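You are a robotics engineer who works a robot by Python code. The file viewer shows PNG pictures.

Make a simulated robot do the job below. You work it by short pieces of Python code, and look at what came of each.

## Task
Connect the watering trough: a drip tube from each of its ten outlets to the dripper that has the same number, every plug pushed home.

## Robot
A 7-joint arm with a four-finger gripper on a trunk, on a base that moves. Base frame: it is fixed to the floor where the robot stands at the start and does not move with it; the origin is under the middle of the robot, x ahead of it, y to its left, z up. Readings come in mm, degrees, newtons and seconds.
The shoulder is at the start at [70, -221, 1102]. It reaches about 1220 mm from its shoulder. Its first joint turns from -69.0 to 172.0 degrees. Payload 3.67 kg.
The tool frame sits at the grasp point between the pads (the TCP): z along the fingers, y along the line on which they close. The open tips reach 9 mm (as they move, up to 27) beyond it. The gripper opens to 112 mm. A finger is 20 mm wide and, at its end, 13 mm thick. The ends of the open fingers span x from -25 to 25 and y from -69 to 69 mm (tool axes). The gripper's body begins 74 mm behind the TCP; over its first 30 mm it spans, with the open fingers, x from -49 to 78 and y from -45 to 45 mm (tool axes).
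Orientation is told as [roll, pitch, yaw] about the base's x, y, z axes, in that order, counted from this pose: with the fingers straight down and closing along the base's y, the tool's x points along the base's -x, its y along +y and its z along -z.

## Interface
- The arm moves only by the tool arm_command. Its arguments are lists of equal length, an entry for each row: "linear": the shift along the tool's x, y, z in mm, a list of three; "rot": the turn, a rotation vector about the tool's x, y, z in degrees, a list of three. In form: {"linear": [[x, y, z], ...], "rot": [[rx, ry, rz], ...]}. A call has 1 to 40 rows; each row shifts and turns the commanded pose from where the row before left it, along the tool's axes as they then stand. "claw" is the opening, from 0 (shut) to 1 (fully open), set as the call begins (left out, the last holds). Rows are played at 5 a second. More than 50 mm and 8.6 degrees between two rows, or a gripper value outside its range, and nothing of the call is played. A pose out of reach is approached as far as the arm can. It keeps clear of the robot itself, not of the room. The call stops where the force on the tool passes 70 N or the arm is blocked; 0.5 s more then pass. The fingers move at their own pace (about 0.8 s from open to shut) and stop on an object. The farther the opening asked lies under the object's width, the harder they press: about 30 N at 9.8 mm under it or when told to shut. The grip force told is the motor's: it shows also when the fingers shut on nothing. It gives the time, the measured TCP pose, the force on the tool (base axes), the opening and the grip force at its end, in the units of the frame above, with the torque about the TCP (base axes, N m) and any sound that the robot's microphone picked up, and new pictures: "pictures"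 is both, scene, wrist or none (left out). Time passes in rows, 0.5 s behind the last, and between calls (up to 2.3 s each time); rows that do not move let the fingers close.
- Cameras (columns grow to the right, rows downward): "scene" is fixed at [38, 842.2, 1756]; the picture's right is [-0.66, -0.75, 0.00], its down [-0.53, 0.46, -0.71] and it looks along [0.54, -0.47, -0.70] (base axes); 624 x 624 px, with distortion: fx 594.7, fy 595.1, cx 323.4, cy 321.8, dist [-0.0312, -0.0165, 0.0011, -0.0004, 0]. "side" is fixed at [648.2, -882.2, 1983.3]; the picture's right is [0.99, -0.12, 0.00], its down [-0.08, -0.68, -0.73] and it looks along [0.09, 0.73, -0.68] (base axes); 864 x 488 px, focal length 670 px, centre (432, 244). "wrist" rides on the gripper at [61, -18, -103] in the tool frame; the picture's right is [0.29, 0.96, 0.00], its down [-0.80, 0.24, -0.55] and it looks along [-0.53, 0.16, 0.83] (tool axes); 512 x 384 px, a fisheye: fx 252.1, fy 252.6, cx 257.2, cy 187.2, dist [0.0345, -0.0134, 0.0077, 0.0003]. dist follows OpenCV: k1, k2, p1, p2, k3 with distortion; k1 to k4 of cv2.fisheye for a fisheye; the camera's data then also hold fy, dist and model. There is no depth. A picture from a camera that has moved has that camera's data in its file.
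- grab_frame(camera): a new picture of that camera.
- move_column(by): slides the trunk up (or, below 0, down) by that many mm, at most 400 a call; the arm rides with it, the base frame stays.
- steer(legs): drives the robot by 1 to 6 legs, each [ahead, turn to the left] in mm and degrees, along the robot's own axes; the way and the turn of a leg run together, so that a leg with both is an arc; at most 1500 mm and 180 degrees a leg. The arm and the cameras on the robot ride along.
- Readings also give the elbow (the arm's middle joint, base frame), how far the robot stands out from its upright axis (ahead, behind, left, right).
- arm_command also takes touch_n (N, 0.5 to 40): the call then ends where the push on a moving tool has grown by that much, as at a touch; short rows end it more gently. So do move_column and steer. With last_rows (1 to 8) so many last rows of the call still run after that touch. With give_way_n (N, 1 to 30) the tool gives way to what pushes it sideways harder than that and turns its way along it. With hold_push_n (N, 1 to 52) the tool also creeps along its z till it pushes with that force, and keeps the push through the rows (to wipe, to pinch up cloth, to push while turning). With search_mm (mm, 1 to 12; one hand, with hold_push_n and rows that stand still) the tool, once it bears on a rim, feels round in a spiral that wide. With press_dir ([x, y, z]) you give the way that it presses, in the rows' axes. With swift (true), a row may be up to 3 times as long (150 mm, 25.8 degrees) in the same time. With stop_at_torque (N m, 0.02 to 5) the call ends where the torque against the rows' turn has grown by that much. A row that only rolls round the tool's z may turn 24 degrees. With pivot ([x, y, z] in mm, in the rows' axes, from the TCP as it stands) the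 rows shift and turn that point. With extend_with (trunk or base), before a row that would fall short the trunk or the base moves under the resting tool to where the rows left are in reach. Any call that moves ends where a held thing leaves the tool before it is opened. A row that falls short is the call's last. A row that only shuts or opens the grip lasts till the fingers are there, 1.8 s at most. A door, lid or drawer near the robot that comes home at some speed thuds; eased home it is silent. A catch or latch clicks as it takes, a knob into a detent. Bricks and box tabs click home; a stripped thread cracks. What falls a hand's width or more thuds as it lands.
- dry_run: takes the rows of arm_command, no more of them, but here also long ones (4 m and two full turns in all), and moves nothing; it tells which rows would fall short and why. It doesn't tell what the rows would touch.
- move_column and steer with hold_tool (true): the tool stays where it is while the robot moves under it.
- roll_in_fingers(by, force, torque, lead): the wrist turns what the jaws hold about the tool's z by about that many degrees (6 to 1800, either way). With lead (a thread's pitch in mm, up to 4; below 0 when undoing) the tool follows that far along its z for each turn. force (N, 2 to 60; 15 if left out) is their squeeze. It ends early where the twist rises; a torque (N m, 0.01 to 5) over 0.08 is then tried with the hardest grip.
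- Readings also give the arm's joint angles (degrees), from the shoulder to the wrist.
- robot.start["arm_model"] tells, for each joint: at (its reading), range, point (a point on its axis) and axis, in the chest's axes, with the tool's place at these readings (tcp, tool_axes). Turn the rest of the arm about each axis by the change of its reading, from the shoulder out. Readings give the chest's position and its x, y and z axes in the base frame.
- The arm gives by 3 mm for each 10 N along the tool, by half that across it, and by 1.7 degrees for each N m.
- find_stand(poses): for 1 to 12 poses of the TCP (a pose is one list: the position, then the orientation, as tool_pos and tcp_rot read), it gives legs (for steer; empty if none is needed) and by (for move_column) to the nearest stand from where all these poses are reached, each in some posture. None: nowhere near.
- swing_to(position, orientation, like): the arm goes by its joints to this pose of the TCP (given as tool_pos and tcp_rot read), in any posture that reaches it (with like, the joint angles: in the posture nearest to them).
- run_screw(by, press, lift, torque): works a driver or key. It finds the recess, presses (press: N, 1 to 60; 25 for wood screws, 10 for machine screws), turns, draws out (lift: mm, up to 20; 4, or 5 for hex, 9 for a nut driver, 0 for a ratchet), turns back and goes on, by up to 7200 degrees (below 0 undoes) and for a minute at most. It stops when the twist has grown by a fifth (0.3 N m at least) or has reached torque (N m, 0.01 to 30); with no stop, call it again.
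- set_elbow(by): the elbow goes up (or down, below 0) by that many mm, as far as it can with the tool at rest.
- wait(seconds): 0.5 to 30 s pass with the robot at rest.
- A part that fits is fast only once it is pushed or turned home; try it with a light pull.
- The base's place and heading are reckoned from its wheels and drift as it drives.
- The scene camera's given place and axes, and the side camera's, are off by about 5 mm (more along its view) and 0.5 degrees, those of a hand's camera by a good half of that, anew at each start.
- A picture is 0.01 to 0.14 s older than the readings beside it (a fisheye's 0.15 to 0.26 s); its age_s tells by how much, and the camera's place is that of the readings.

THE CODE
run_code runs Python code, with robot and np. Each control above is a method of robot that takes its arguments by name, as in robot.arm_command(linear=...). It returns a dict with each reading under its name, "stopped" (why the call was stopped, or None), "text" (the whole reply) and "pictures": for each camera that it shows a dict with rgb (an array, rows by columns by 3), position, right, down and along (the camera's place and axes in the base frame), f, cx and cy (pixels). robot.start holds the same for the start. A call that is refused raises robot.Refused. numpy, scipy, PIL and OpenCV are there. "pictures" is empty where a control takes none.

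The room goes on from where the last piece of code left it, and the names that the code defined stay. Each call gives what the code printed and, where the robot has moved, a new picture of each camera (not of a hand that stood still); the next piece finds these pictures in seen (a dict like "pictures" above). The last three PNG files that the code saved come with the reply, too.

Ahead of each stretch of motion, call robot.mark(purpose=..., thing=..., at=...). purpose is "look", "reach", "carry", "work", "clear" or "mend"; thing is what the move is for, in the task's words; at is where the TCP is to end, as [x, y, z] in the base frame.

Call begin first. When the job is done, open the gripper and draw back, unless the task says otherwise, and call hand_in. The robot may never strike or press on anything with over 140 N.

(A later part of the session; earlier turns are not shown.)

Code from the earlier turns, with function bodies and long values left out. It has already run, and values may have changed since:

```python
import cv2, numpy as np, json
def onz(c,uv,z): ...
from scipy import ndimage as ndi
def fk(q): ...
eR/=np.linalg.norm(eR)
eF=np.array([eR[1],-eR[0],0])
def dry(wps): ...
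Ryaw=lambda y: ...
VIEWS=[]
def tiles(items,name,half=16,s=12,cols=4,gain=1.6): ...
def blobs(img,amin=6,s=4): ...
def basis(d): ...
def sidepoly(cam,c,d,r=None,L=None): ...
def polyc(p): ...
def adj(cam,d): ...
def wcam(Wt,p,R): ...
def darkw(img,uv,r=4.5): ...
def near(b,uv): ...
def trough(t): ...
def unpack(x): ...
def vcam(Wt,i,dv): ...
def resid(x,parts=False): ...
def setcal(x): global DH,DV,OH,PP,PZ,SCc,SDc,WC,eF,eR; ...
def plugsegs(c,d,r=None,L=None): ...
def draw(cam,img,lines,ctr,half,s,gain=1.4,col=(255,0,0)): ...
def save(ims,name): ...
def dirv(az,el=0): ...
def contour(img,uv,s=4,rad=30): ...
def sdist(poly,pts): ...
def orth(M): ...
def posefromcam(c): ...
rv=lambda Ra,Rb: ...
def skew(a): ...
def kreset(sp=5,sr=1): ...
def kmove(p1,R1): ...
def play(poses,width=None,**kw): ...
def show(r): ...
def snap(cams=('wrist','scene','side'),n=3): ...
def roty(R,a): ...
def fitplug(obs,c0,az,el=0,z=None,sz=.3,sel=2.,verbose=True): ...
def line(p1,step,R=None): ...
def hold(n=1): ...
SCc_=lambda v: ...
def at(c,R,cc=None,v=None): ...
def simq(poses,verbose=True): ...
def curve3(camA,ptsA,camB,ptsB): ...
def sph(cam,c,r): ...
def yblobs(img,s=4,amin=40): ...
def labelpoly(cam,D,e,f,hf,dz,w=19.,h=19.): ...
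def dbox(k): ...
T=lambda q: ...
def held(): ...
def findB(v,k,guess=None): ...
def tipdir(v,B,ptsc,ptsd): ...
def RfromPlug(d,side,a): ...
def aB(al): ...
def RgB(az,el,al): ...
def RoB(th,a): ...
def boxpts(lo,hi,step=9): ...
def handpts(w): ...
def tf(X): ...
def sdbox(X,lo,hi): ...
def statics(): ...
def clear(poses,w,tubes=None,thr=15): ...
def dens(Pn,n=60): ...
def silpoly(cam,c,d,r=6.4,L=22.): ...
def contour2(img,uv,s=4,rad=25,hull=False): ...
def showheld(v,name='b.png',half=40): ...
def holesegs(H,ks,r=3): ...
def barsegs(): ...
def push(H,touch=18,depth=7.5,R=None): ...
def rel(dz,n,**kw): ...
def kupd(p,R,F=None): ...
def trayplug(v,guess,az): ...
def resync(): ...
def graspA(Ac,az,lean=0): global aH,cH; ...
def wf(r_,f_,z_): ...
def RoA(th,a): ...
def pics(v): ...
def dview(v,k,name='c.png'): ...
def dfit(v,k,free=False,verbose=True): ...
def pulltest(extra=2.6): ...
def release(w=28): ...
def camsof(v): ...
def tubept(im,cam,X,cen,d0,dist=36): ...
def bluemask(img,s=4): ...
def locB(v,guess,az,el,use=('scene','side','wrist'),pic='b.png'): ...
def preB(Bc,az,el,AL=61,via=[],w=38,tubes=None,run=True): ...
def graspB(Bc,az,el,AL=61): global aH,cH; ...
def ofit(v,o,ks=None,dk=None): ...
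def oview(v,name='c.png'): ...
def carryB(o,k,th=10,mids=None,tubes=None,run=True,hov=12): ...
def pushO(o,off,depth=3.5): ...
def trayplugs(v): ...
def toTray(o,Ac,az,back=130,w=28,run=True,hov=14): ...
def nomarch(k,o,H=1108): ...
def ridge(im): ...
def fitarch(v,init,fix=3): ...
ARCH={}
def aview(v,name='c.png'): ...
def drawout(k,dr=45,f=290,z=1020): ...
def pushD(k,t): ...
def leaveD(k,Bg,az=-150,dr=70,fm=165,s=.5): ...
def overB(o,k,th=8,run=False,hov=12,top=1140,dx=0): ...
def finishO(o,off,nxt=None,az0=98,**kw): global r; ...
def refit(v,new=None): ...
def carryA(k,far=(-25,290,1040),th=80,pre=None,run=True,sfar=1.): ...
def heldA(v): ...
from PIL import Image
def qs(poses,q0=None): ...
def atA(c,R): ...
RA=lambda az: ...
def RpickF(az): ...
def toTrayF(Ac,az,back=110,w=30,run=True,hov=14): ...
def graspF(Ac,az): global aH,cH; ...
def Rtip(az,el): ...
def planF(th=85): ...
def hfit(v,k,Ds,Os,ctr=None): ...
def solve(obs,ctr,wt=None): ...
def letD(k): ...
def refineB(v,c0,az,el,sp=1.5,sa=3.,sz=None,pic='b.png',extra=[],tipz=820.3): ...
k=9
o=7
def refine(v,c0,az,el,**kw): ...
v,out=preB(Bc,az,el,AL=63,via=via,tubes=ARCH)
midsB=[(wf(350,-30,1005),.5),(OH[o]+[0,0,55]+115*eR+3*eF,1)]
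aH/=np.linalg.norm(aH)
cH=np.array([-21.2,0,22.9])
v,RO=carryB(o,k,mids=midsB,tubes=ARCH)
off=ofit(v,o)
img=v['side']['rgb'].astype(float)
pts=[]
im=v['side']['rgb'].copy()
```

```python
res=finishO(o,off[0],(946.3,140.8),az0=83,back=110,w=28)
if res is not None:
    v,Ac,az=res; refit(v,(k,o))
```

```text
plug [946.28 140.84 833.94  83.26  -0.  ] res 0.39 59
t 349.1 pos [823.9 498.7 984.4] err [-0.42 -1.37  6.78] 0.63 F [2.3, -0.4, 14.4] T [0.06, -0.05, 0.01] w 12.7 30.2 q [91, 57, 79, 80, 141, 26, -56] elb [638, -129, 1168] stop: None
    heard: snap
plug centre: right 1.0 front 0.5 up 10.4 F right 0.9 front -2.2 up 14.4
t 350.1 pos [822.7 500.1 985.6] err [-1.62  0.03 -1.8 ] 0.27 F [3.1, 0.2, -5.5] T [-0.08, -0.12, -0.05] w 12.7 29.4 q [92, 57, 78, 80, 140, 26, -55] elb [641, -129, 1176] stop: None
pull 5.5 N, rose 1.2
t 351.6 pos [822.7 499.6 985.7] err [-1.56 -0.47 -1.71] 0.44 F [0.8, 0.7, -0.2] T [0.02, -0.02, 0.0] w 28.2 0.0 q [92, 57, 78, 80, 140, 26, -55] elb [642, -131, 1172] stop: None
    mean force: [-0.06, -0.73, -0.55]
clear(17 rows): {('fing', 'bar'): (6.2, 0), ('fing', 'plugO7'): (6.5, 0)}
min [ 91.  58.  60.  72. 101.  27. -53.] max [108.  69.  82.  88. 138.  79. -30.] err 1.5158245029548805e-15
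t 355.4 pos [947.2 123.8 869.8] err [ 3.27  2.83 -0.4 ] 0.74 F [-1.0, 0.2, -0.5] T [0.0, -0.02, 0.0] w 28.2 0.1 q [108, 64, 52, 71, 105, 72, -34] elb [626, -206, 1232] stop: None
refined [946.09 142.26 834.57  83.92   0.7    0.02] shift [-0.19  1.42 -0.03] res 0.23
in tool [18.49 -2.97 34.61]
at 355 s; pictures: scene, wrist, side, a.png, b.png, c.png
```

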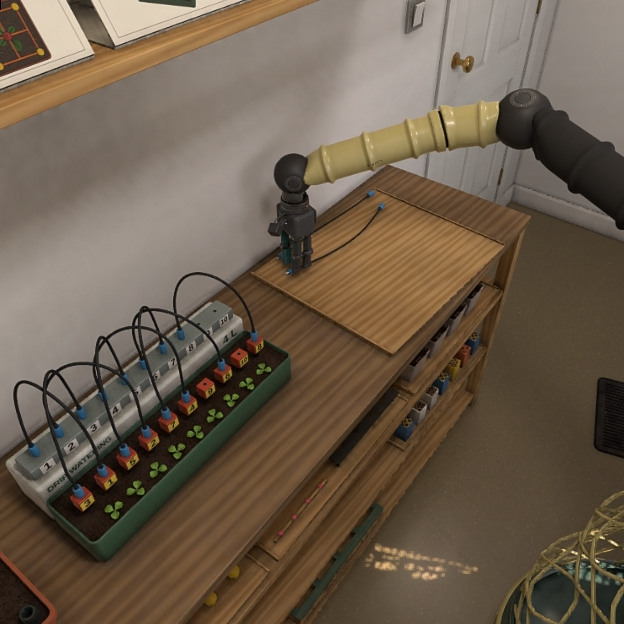

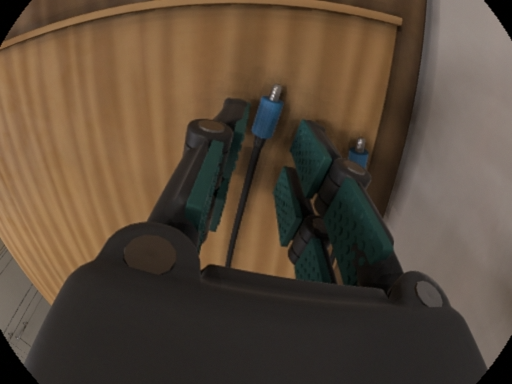

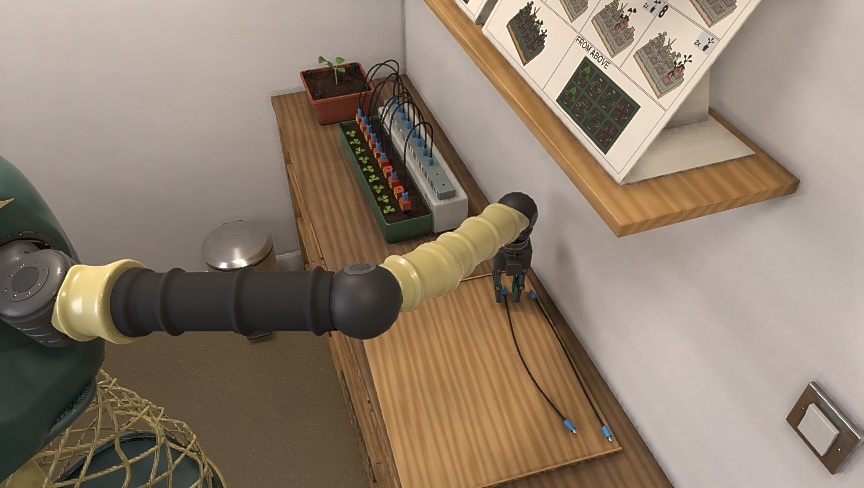

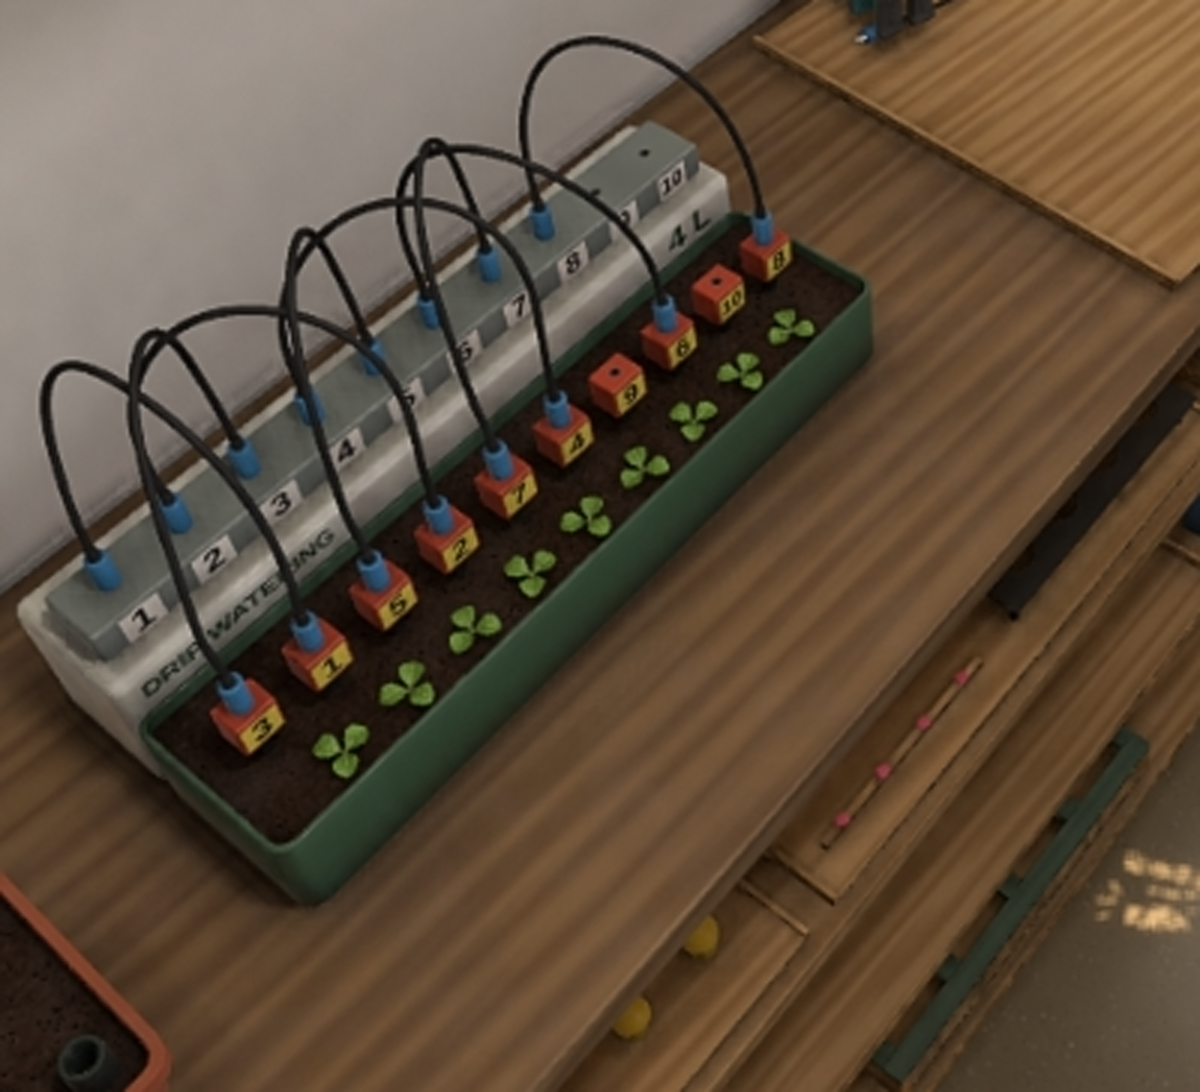

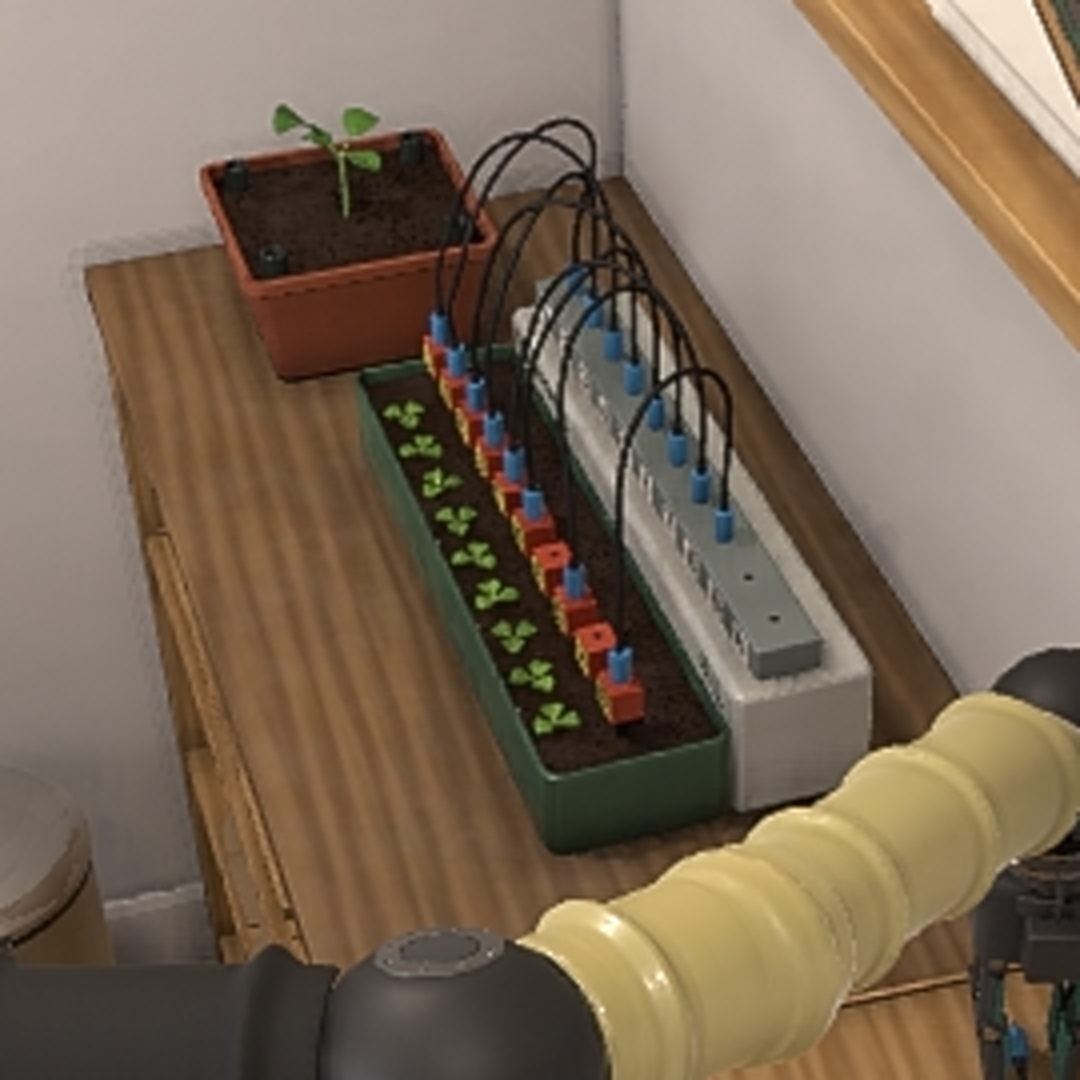

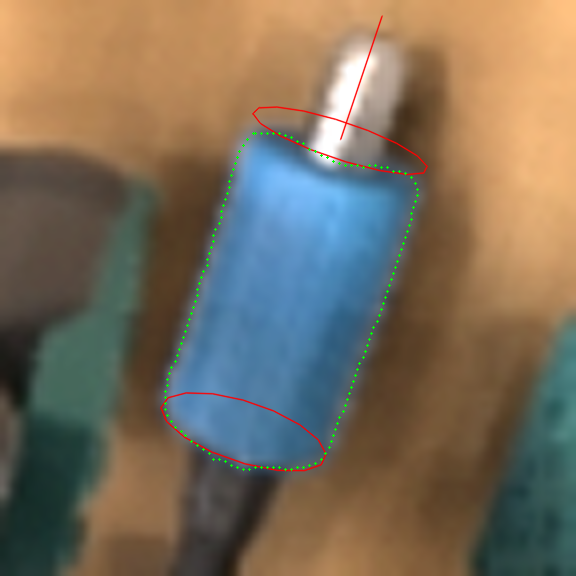

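```python
graspA(Ac,az)
hx=heldA(VIEWS[-1]);print(hx,cH)
if abs(hx-cH[0])<2.5: cH[0]=hx
k=6;o=8
kwA=dict(far=(-12,285,1035),th=84,pre=[(wf(365,165,960),.2)],sfar=.9)
carryA(k,run=False,**kwA)
```

```text
t 356.5 pos [942.4 121.4 855.3] err [-1.57 -0.97 -0.9 ] 0.1 F [0.0, 0.0, 0.1] T [0.03, 0.02, -0.01] w 28.2 0.0 q [107, 64, 51, 72, 105, 71, -34] elb [622, -204, 1227] stop: None
refined [945.85 142.29 835.07  84.41  -0.64   0.11] shift [-0.24  0.04  0.47] res 0.36
in tool [20.37 -0.13 20.96] [ 1.   -0.01 -0.  ]
t 357.4 pos [942.5 121.8 855.3] err [-1.29 -0.23 -0.73] 0.05 F [-0.6, 0.6, -0.3] T [0.01, 0.01, 0.02] w 13.1 29.6 q [107, 64, 51, 72, 105, 71, -34] elb [622, -204, 1227] stop: None
    mean force: [-0.09, -0.37, 0.1]
19.7000000000001 [20.37  0.   20.96]
clear(36 rows): {('fing', 'table'): (8.4, 0)}
min [108.  -5.  14.  72.  32.  71. -33.] max [133.  69.  52. 128. 105.  97.   4.] err 1.4210854715202005e-15
every row is in reach
at 357 s; pictures: scene, wrist, side, b.png
```

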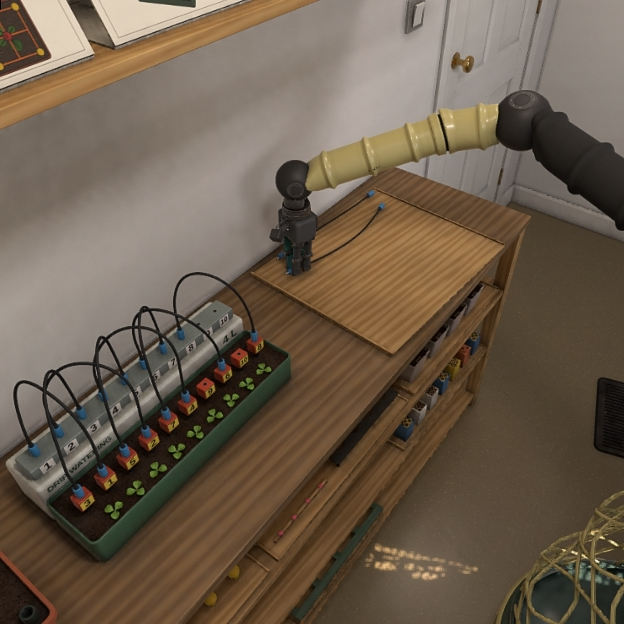

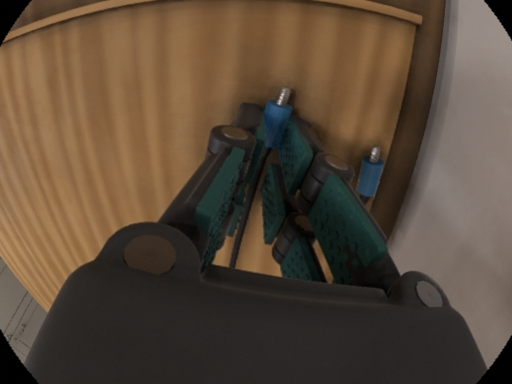

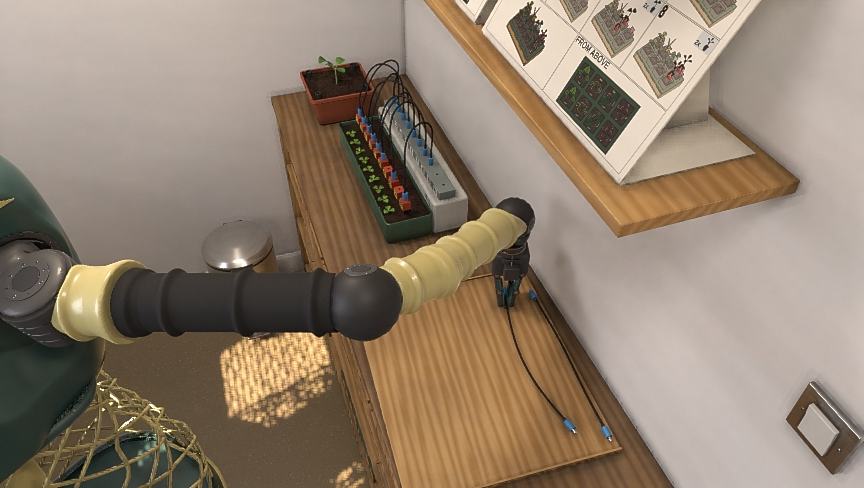

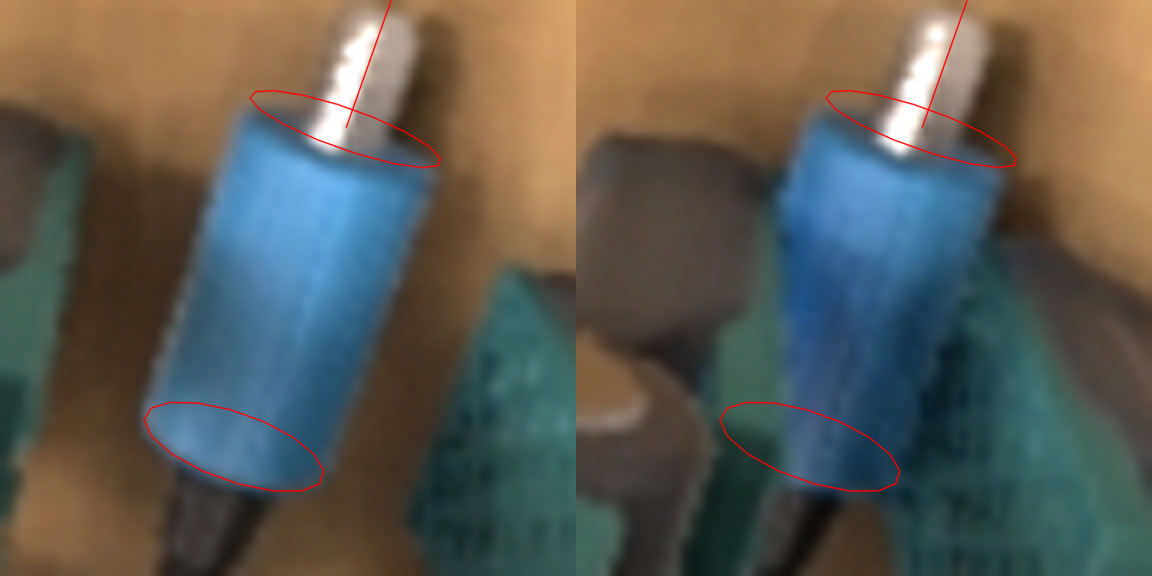

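```python
v,t=carryA(k,**kwA)
```

```text
clear(36 rows): {('fing', 'table'): (8.4, 0)}
min [108.  -5.  14.  72.  32.  71. -33.] max [133.  69.  52. 128. 105.  97.   4.] err 1.4210854715202005e-15
every row is in reach
t 364.9 pos [691.2 526.9 973.6] err [-1.87 -0.63  2.02] 0.22 F [0.2, 0.1, -0.7] T [0.01, 0.01, 0.0] w 13.1 30.0 q [121, 1, 12, 103, 34, 81, -19] elb [433, 262, 1411] stop: None
labels [4, 5, 6, 7, 8] offset right 1.41 front -1.13 up -1.04 [ 0.3   0.02 -0.03  0.21 -0.01] res 0.1
B? [array([238., 146., 835.])]
at 365 s; pictures: scene, wrist, side, a.png, b.png, c.png
```

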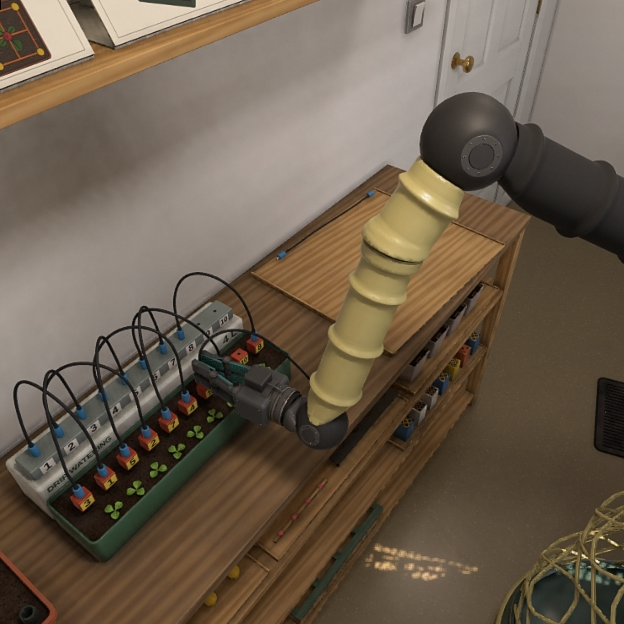

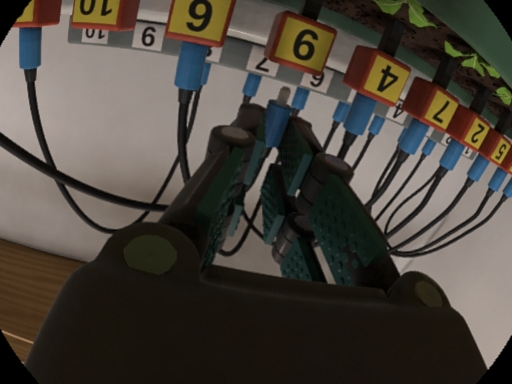

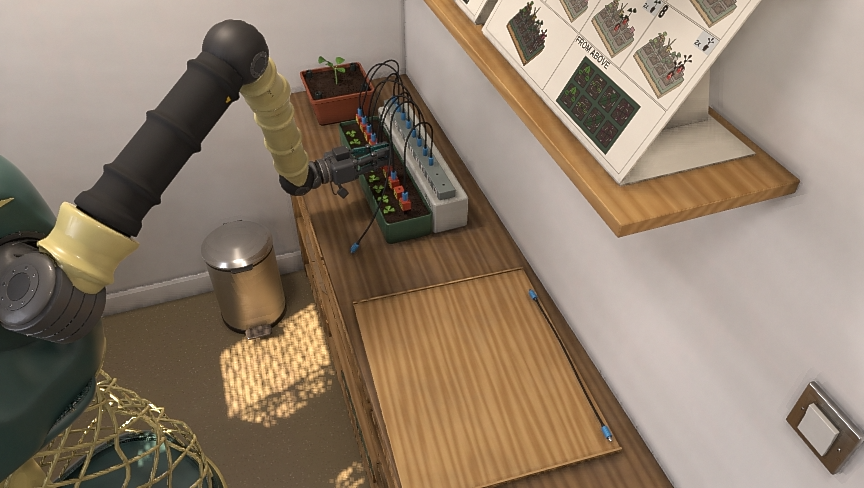

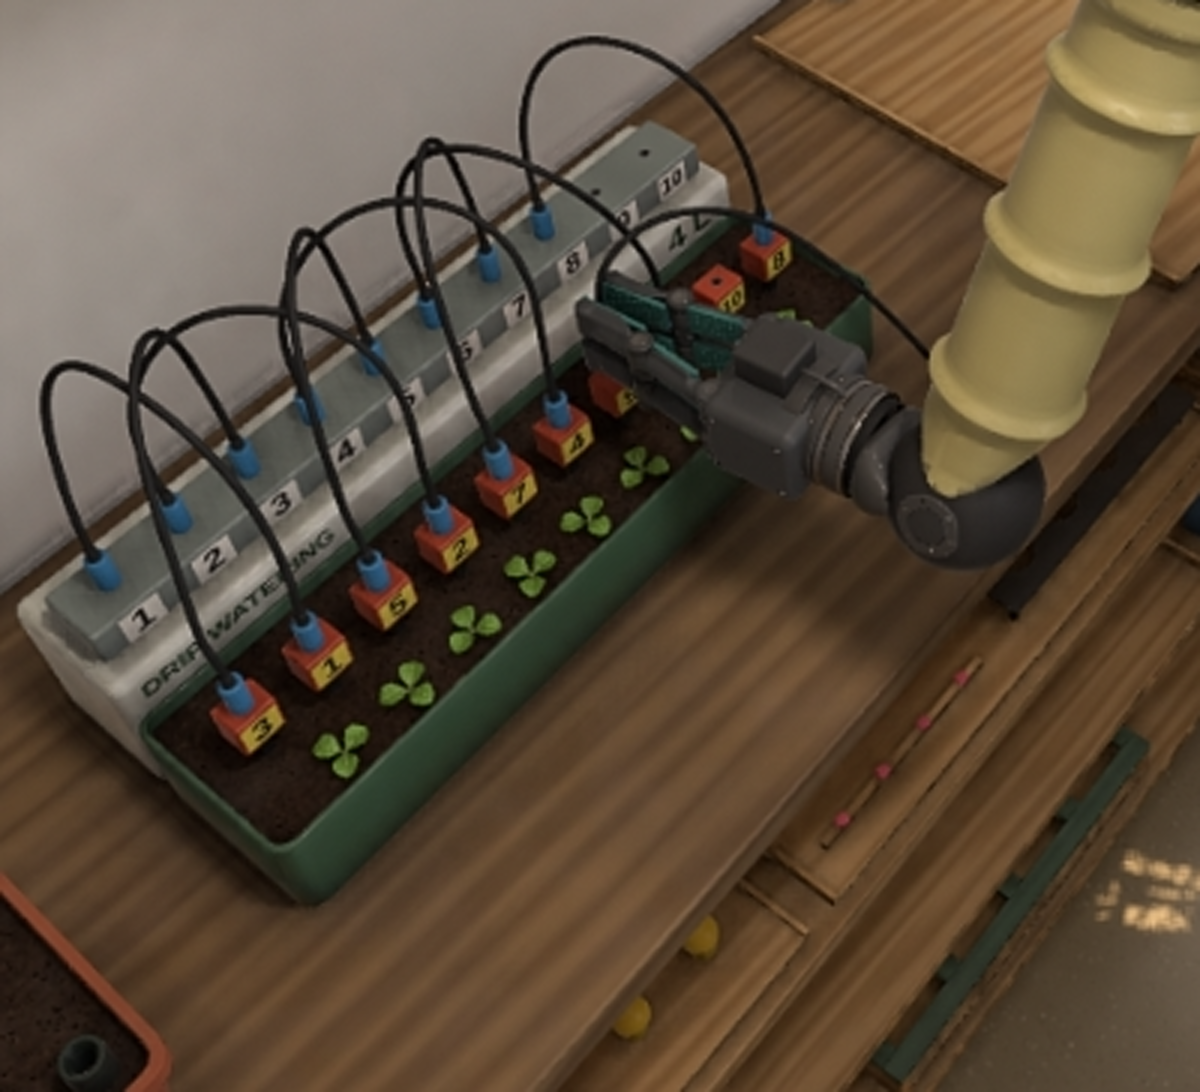

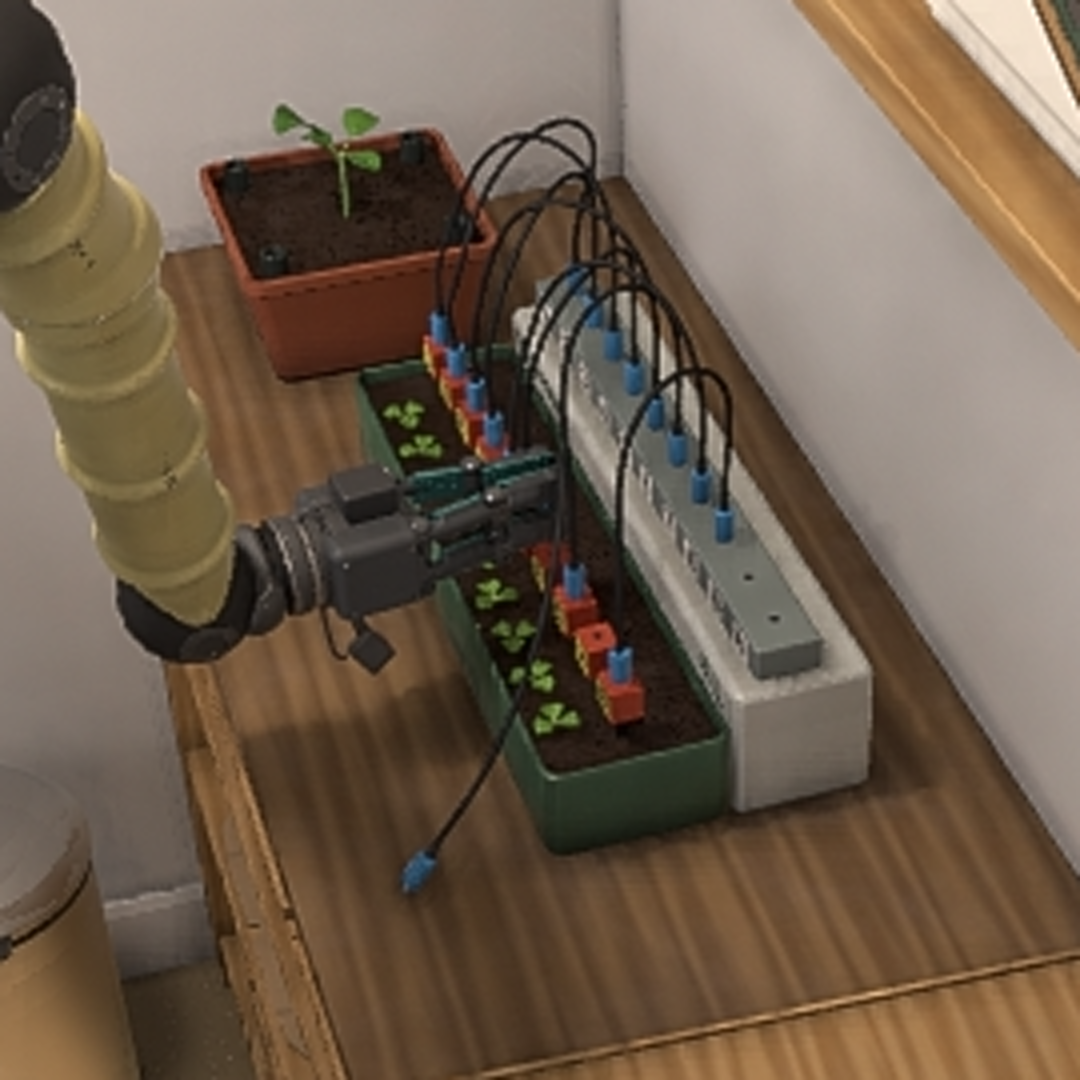

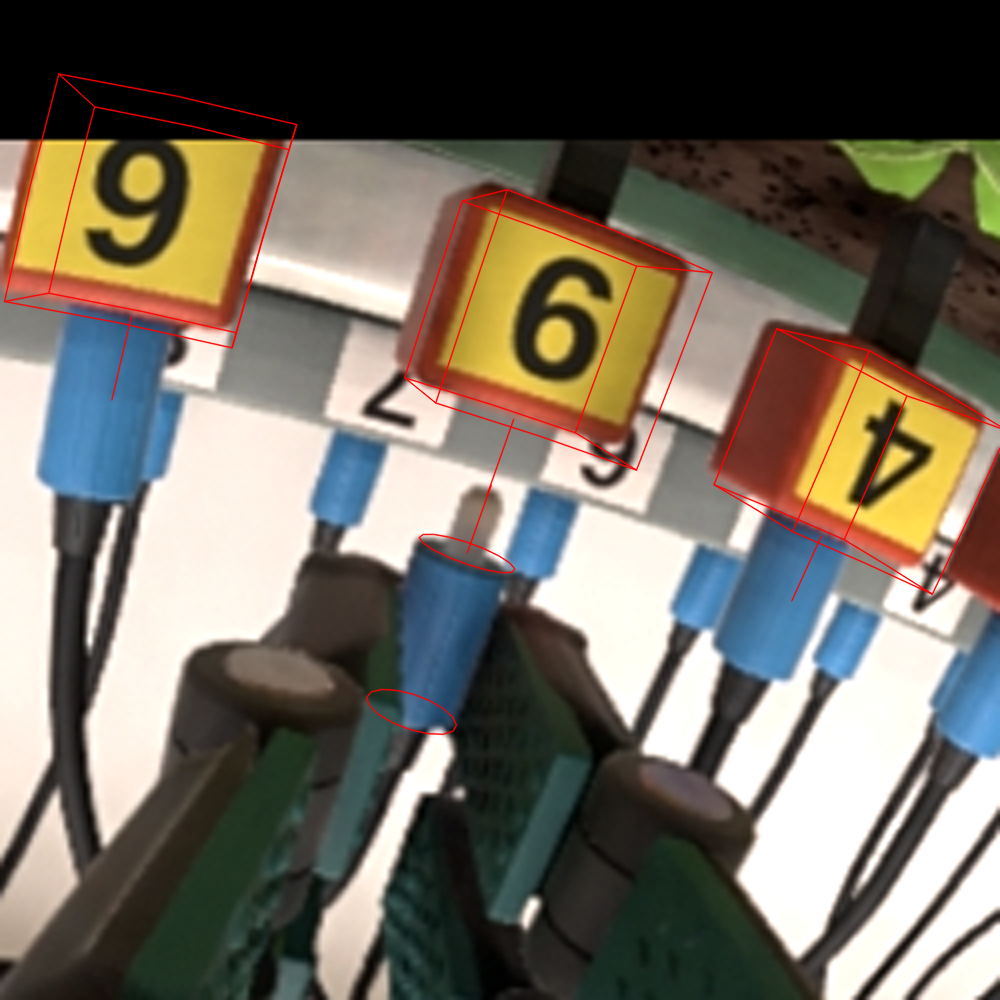

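```python
if pushD(k,t):
    r=pulltest(2.4)
    v,(Bc,az,el)=leaveD(k,wf(238,146,835),-160,dr=85)
    print(Bc,az,el,tf(Bc))
```

```text
t 368.1 pos [693.1 526.5 954.8] err [-1.32 -0.21  7.76] 0.87 F [-2.9, -1.9, 16.5] T [0.07, -0.36, -0.04] w 13.1 29.8 q [118, 1, 11, 102, 34, 82, -18] elb [439, 272, 1390] stop: None
    heard: snap
plug centre: right -0.1 front 1.1 up 11.6 F right 1.2 front 3.2 up 16.5
t 368.9 pos [693.8 526.6 955.3] err [-0.62 -0.12 -1.9 ] 0.29 F [-2.6, -1.0, -3.6] T [-0.07, 0.13, -0.01] w 13.1 29.9 q [119, 1, 11, 102, 34, 81, -18] elb [440, 268, 1398] stop: None
pull 3.6 N, rose 0.5
t 369.9 pos [694.3 526.6 955.3] err [-0.14 -0.13 -1.9 ] 0.37 F [-0.4, -0.3, 0.6] T [0.0, -0.03, 0.02] w 27.6 0.0 q [119, 1, 11, 102, 34, 81, -18] elb [440, 268, 1398] stop: None
    mean force: [-0.42, 0.06, -0.08]
clear(14 rows): {('fing', 'd5'): (8.4, 0), ('fing', 'd6'): (5.4, 0), ('fing', 'd7'): (6.3, 0), ('fing', 'plugD5'): (12.6, 0), ('fing', 'plugD7'): (10.0, 1), ('fing', 'plugD6'): (7.3, 0), ('fing', 5): (11.1, 1)}
min [119.   1.  12. 103.  34.  82. -18.] max [127.  19.  37. 112.  80.  92.  19.] err 1.3263464400855204e-15
t 373.4 pos [ 571.1  416.1 1001.6] err [1.21 0.2  1.6 ] 0.41 F [0.1, -0.2, 0.7] T [0.01, -0.02, 0.03] w 27.6 0.0 q [125, 22, 41, 112, 78, 92, 19] elb [529, 112, 1431] stop: None
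seen by ['side', 'wrist'] [ 607.99  336.5   835.69 -155.99  -44.17   -0.14    0.04    0.25    0.02] trough coords [239.66 144.7  835.69] tip z 821.7578164762833
[607.99 336.5  835.69] -155.99429235322046 -44.17315602045415 [239.66 144.7  835.69]
at 373 s; pictures: scene, wrist, side, a.png, b.png, c.png
```

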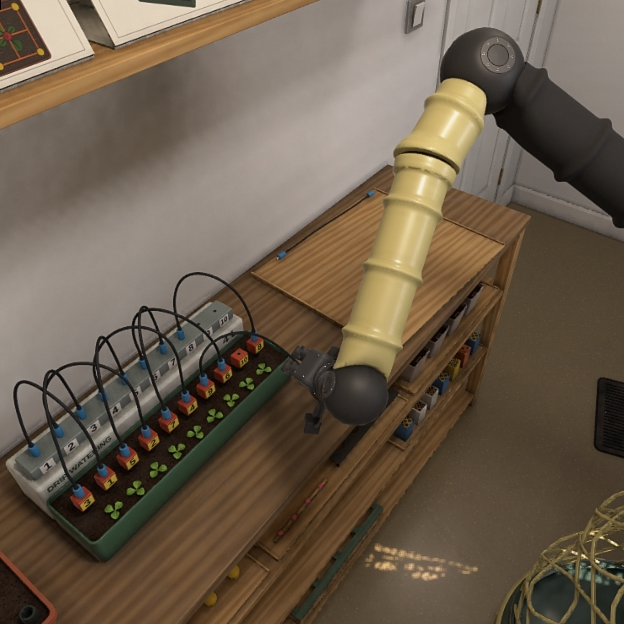

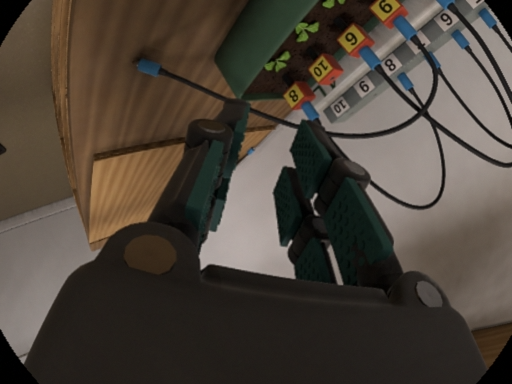

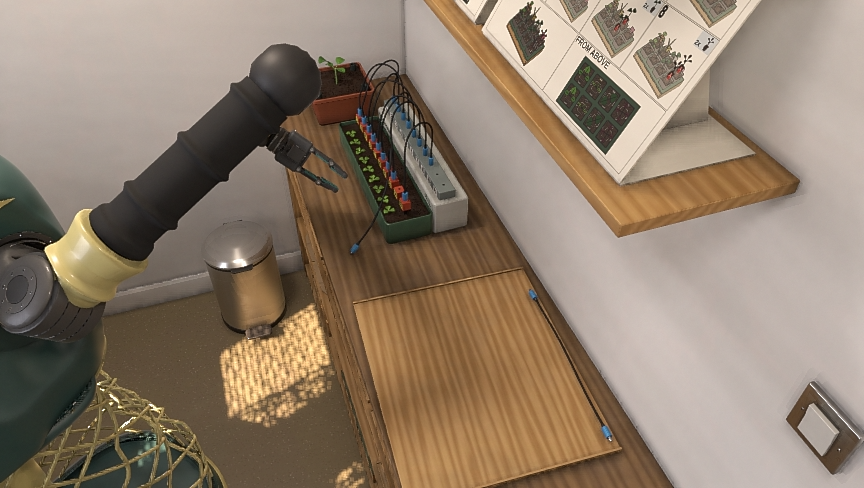

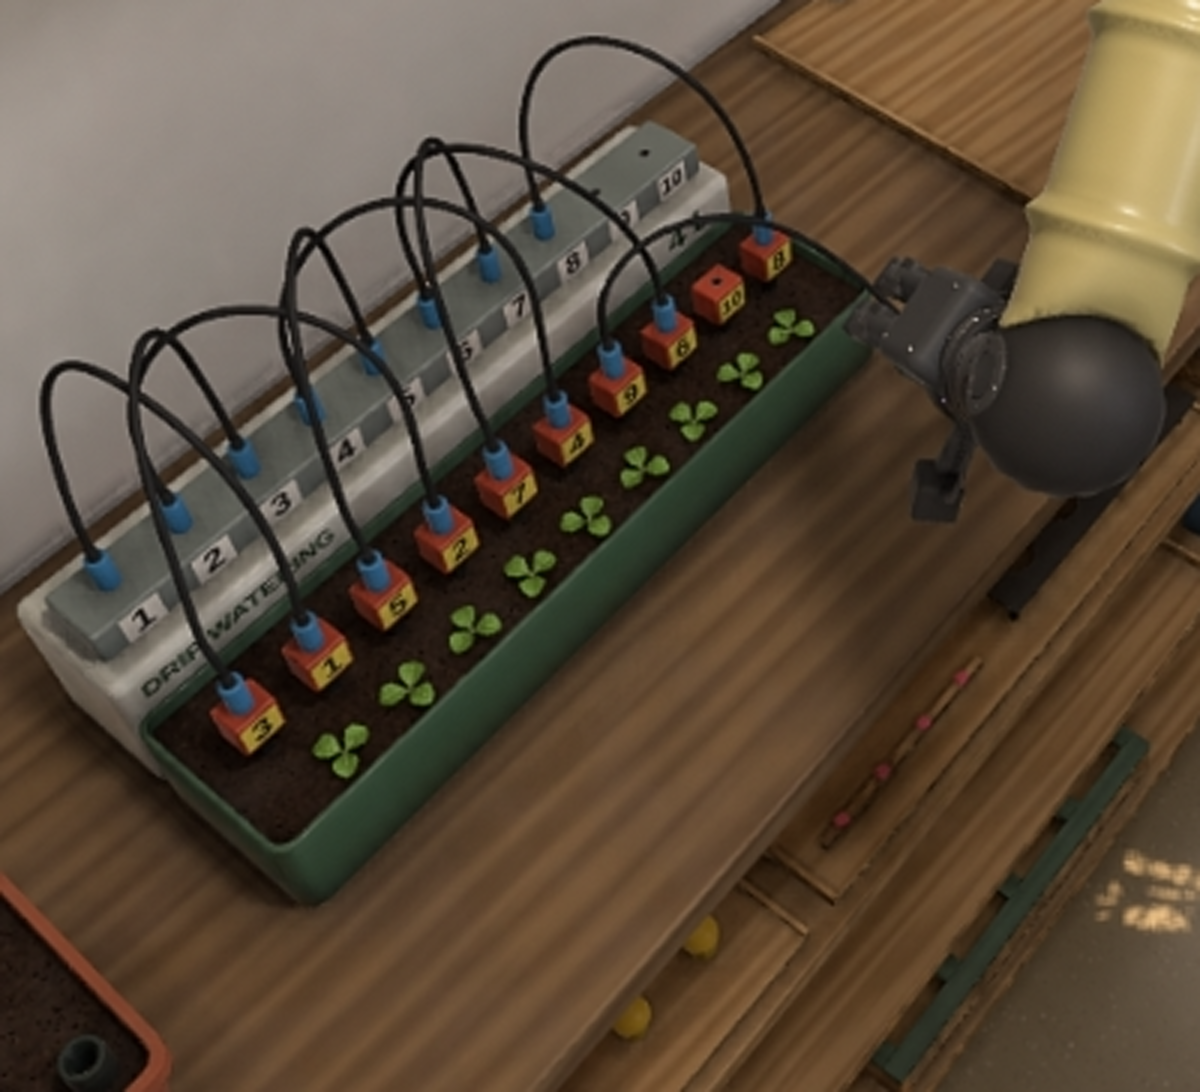

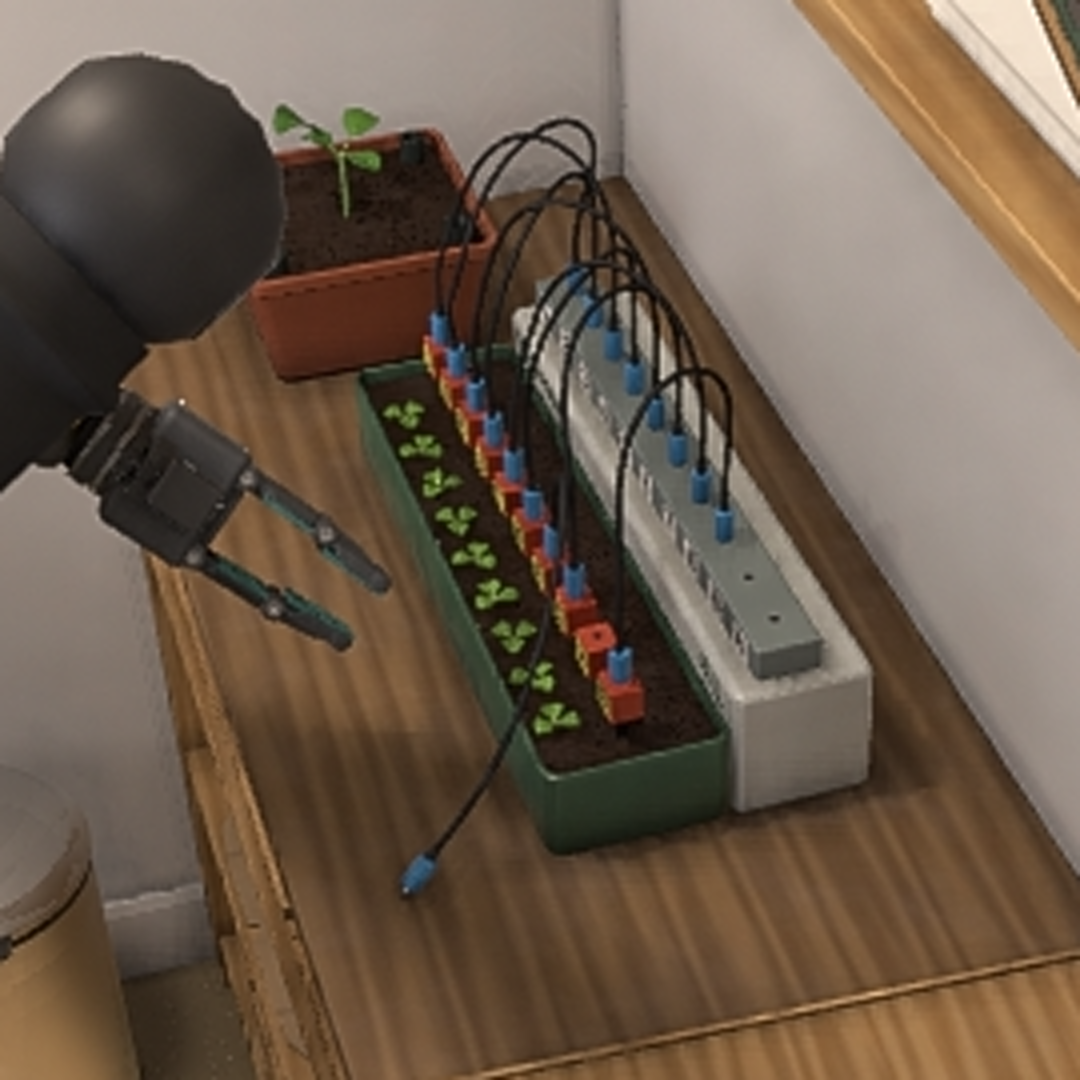

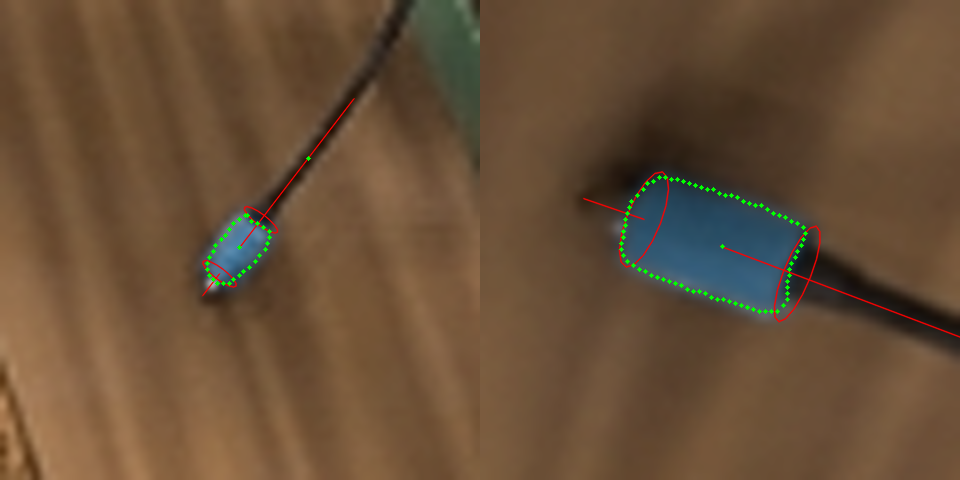

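```python
v,out=preB(Bc,az,el,tubes=ARCH)
print(out, np.linalg.norm(out[0]-Bc))
if np.linalg.norm(out[0]-Bc)<5:
    graspB(*out)
    overB(o,k)
```

```text
clear(18 rows): {('fing', 'table'): (9.5, 18)}
min [118.  22.  41. 111.  79.  59.  20.] max [125.  51.  43. 118.  88.  90.  87.] err 9.473903143468002e-16
t 377.3 pos [616.8 339.4 876.9] err [-0.83 -1.39  1.77] 0.25 F [0.2, -0.6, -0.5] T [0.01, 0.0, -0.04] w 37.6 0.1 q [115, 53, 48, 115, 78, 63, 86] elb [627, -116, 1295] stop: None
refinedB [ 607.39  337.07  834.03 -156.28  -43.34   -0.33] shift [-0.61  0.57 -1.67] res 0.12
in tool [-21.38  -1.15  37.47] [-0.88 -0.01  0.47]
(array([607.39, 337.07, 834.03]), np.float64(-156.27625078643936), np.float64(-43.3402350582539)) 1.8641663436291236
t 378.3 pos [621.3 342.6 861. ] err [ 0.79 -0.24  0.29] 0.5 F [-0.1, -0.3, -0.3] T [0.01, 0.04, -0.02] w 24.7 0.1 q [113, 52, 48, 113, 78, 62, 86] elb [628, -107, 1290] stop: None
refinedB [ 608.23  337.25  833.64 -157.72  -42.12   -0.6 ] shift [ 0.84  0.18 -0.39] res 0.2
in tool [-20.25  -0.09  22.82] [-0.89 -0.02  0.46]
t 378.8 pos [621.1 342.4 861.5] err [ 0.12 -0.45  0.72] 0.25 F [-0.7, -0.6, -0.4] T [0.0, 0.02, 0.05] w 12.9 29.5 q [113, 52, 48, 113, 79, 62, 86] elb [626, -109, 1287] stop: None
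    mean force: [-0.16, -0.2, 0.02]
clear(27 rows): {('fing', 'table'): (8.1, 0), ('fing', 'bar'): (4.9, 27), ('fing', 'plugO7'): (21.9, 27)}
min [ 84.  51.  48.  80.  79.  35. -53.] max [123.  65.  92. 114. 134.  71.  86.] err 1.3263464400855204e-15
max span 242.6142109213927
every row is in reach
at 379 s; pictures: scene, wrist, side, b.png, c.png
```

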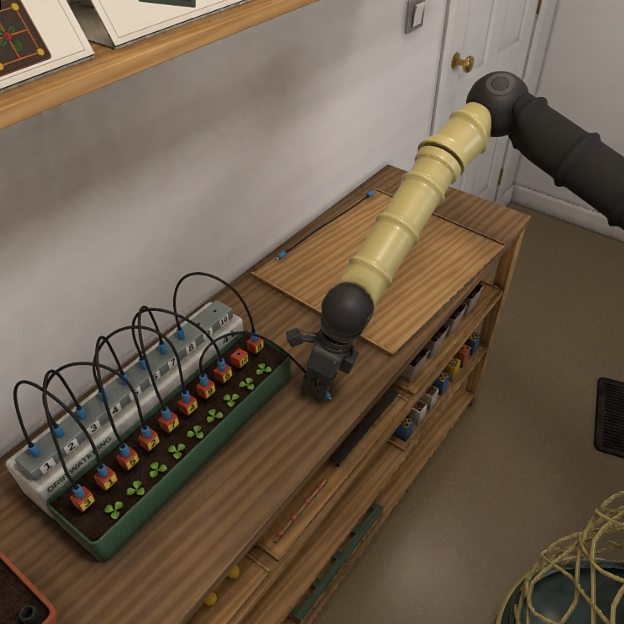

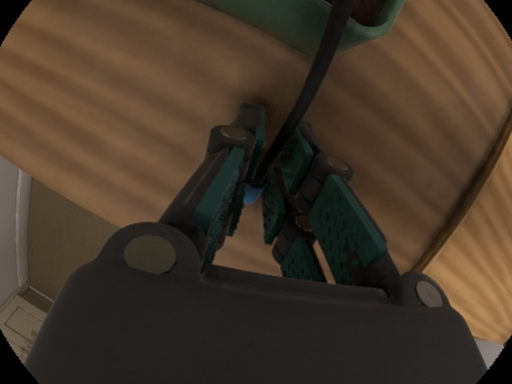

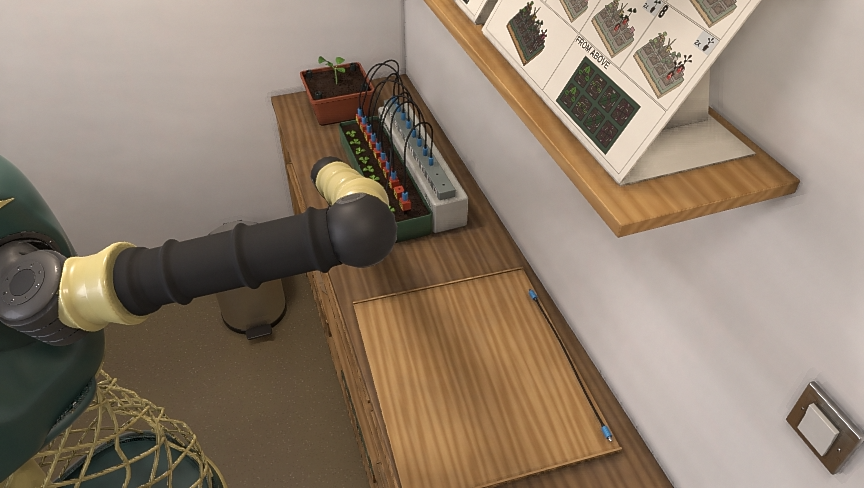

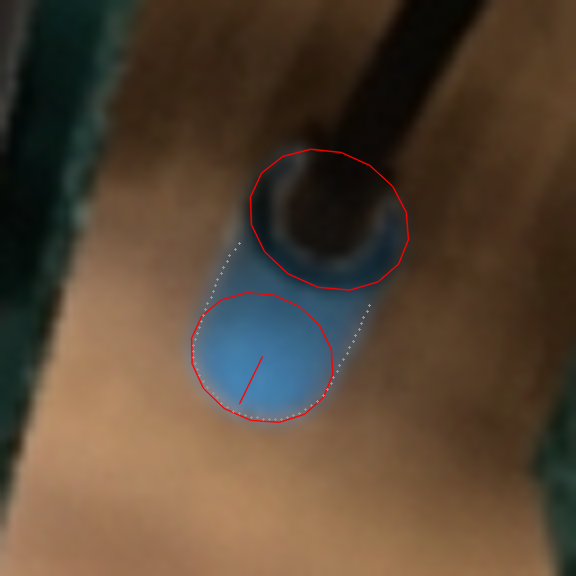

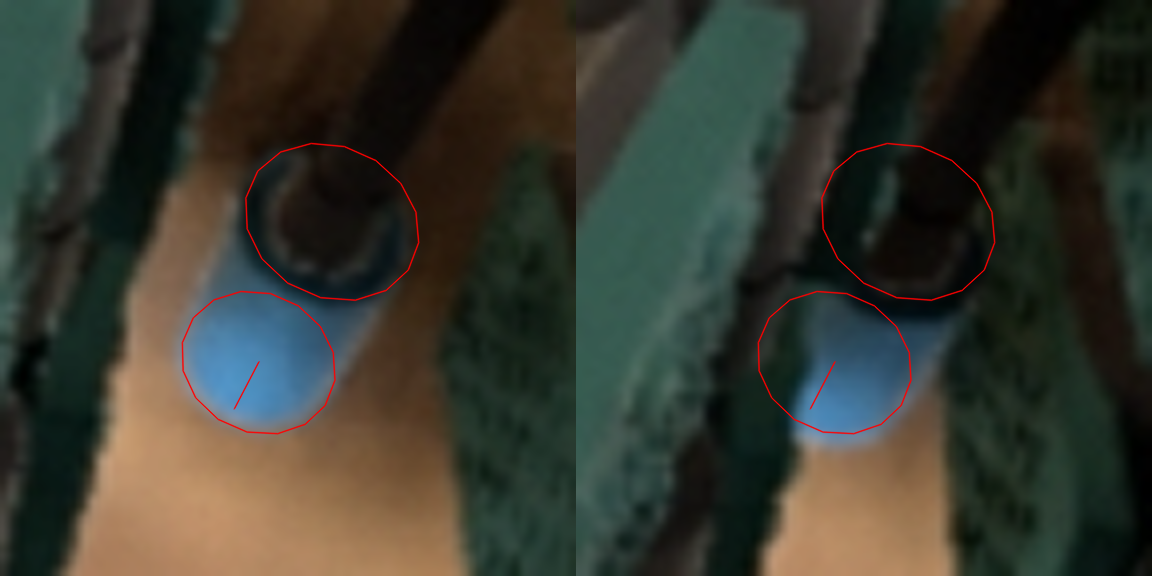

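```python
cH=np.array([-21.1,0,22.2]);aH=np.array([-.883,0,.47]);aH/=np.linalg.norm(aH)
v,RO=overB(o,k,run=True); off=ofit(v,o); print(off)
```

```text
clear(27 rows): {('fing', 'table'): (8.1, 0), ('fing', 'bar'): (5.3, 27), ('fing', 'plugO7'): (21.0, 27), ('fing', 7): (21.4, 27)}
min [ 84.  51.  48.  80.  79.  35. -53.] max [123.  65.  91. 114. 134.  71.  86.] err 1.8947806286936005e-15
max span 242.59816059269613
t 384.5 pos [ 834.2  443.9 1002.9] err [-1.73 -0.8   0.08] 0.16 F [-0.3, 0.5, -0.2] T [-0.03, 0.01, 0.02] w 12.9 29.9 q [89, 62, 84, 82, 137, 33, -55] elb [632, -176, 1165] stop: None
O 9 pix [242.24 253.63] offset right -0.25 front -0.53
[array([0.46, 0.36, 0.  ])]
at 384 s; pictures: scene, wrist, side, a.png, b.png, c.png
```

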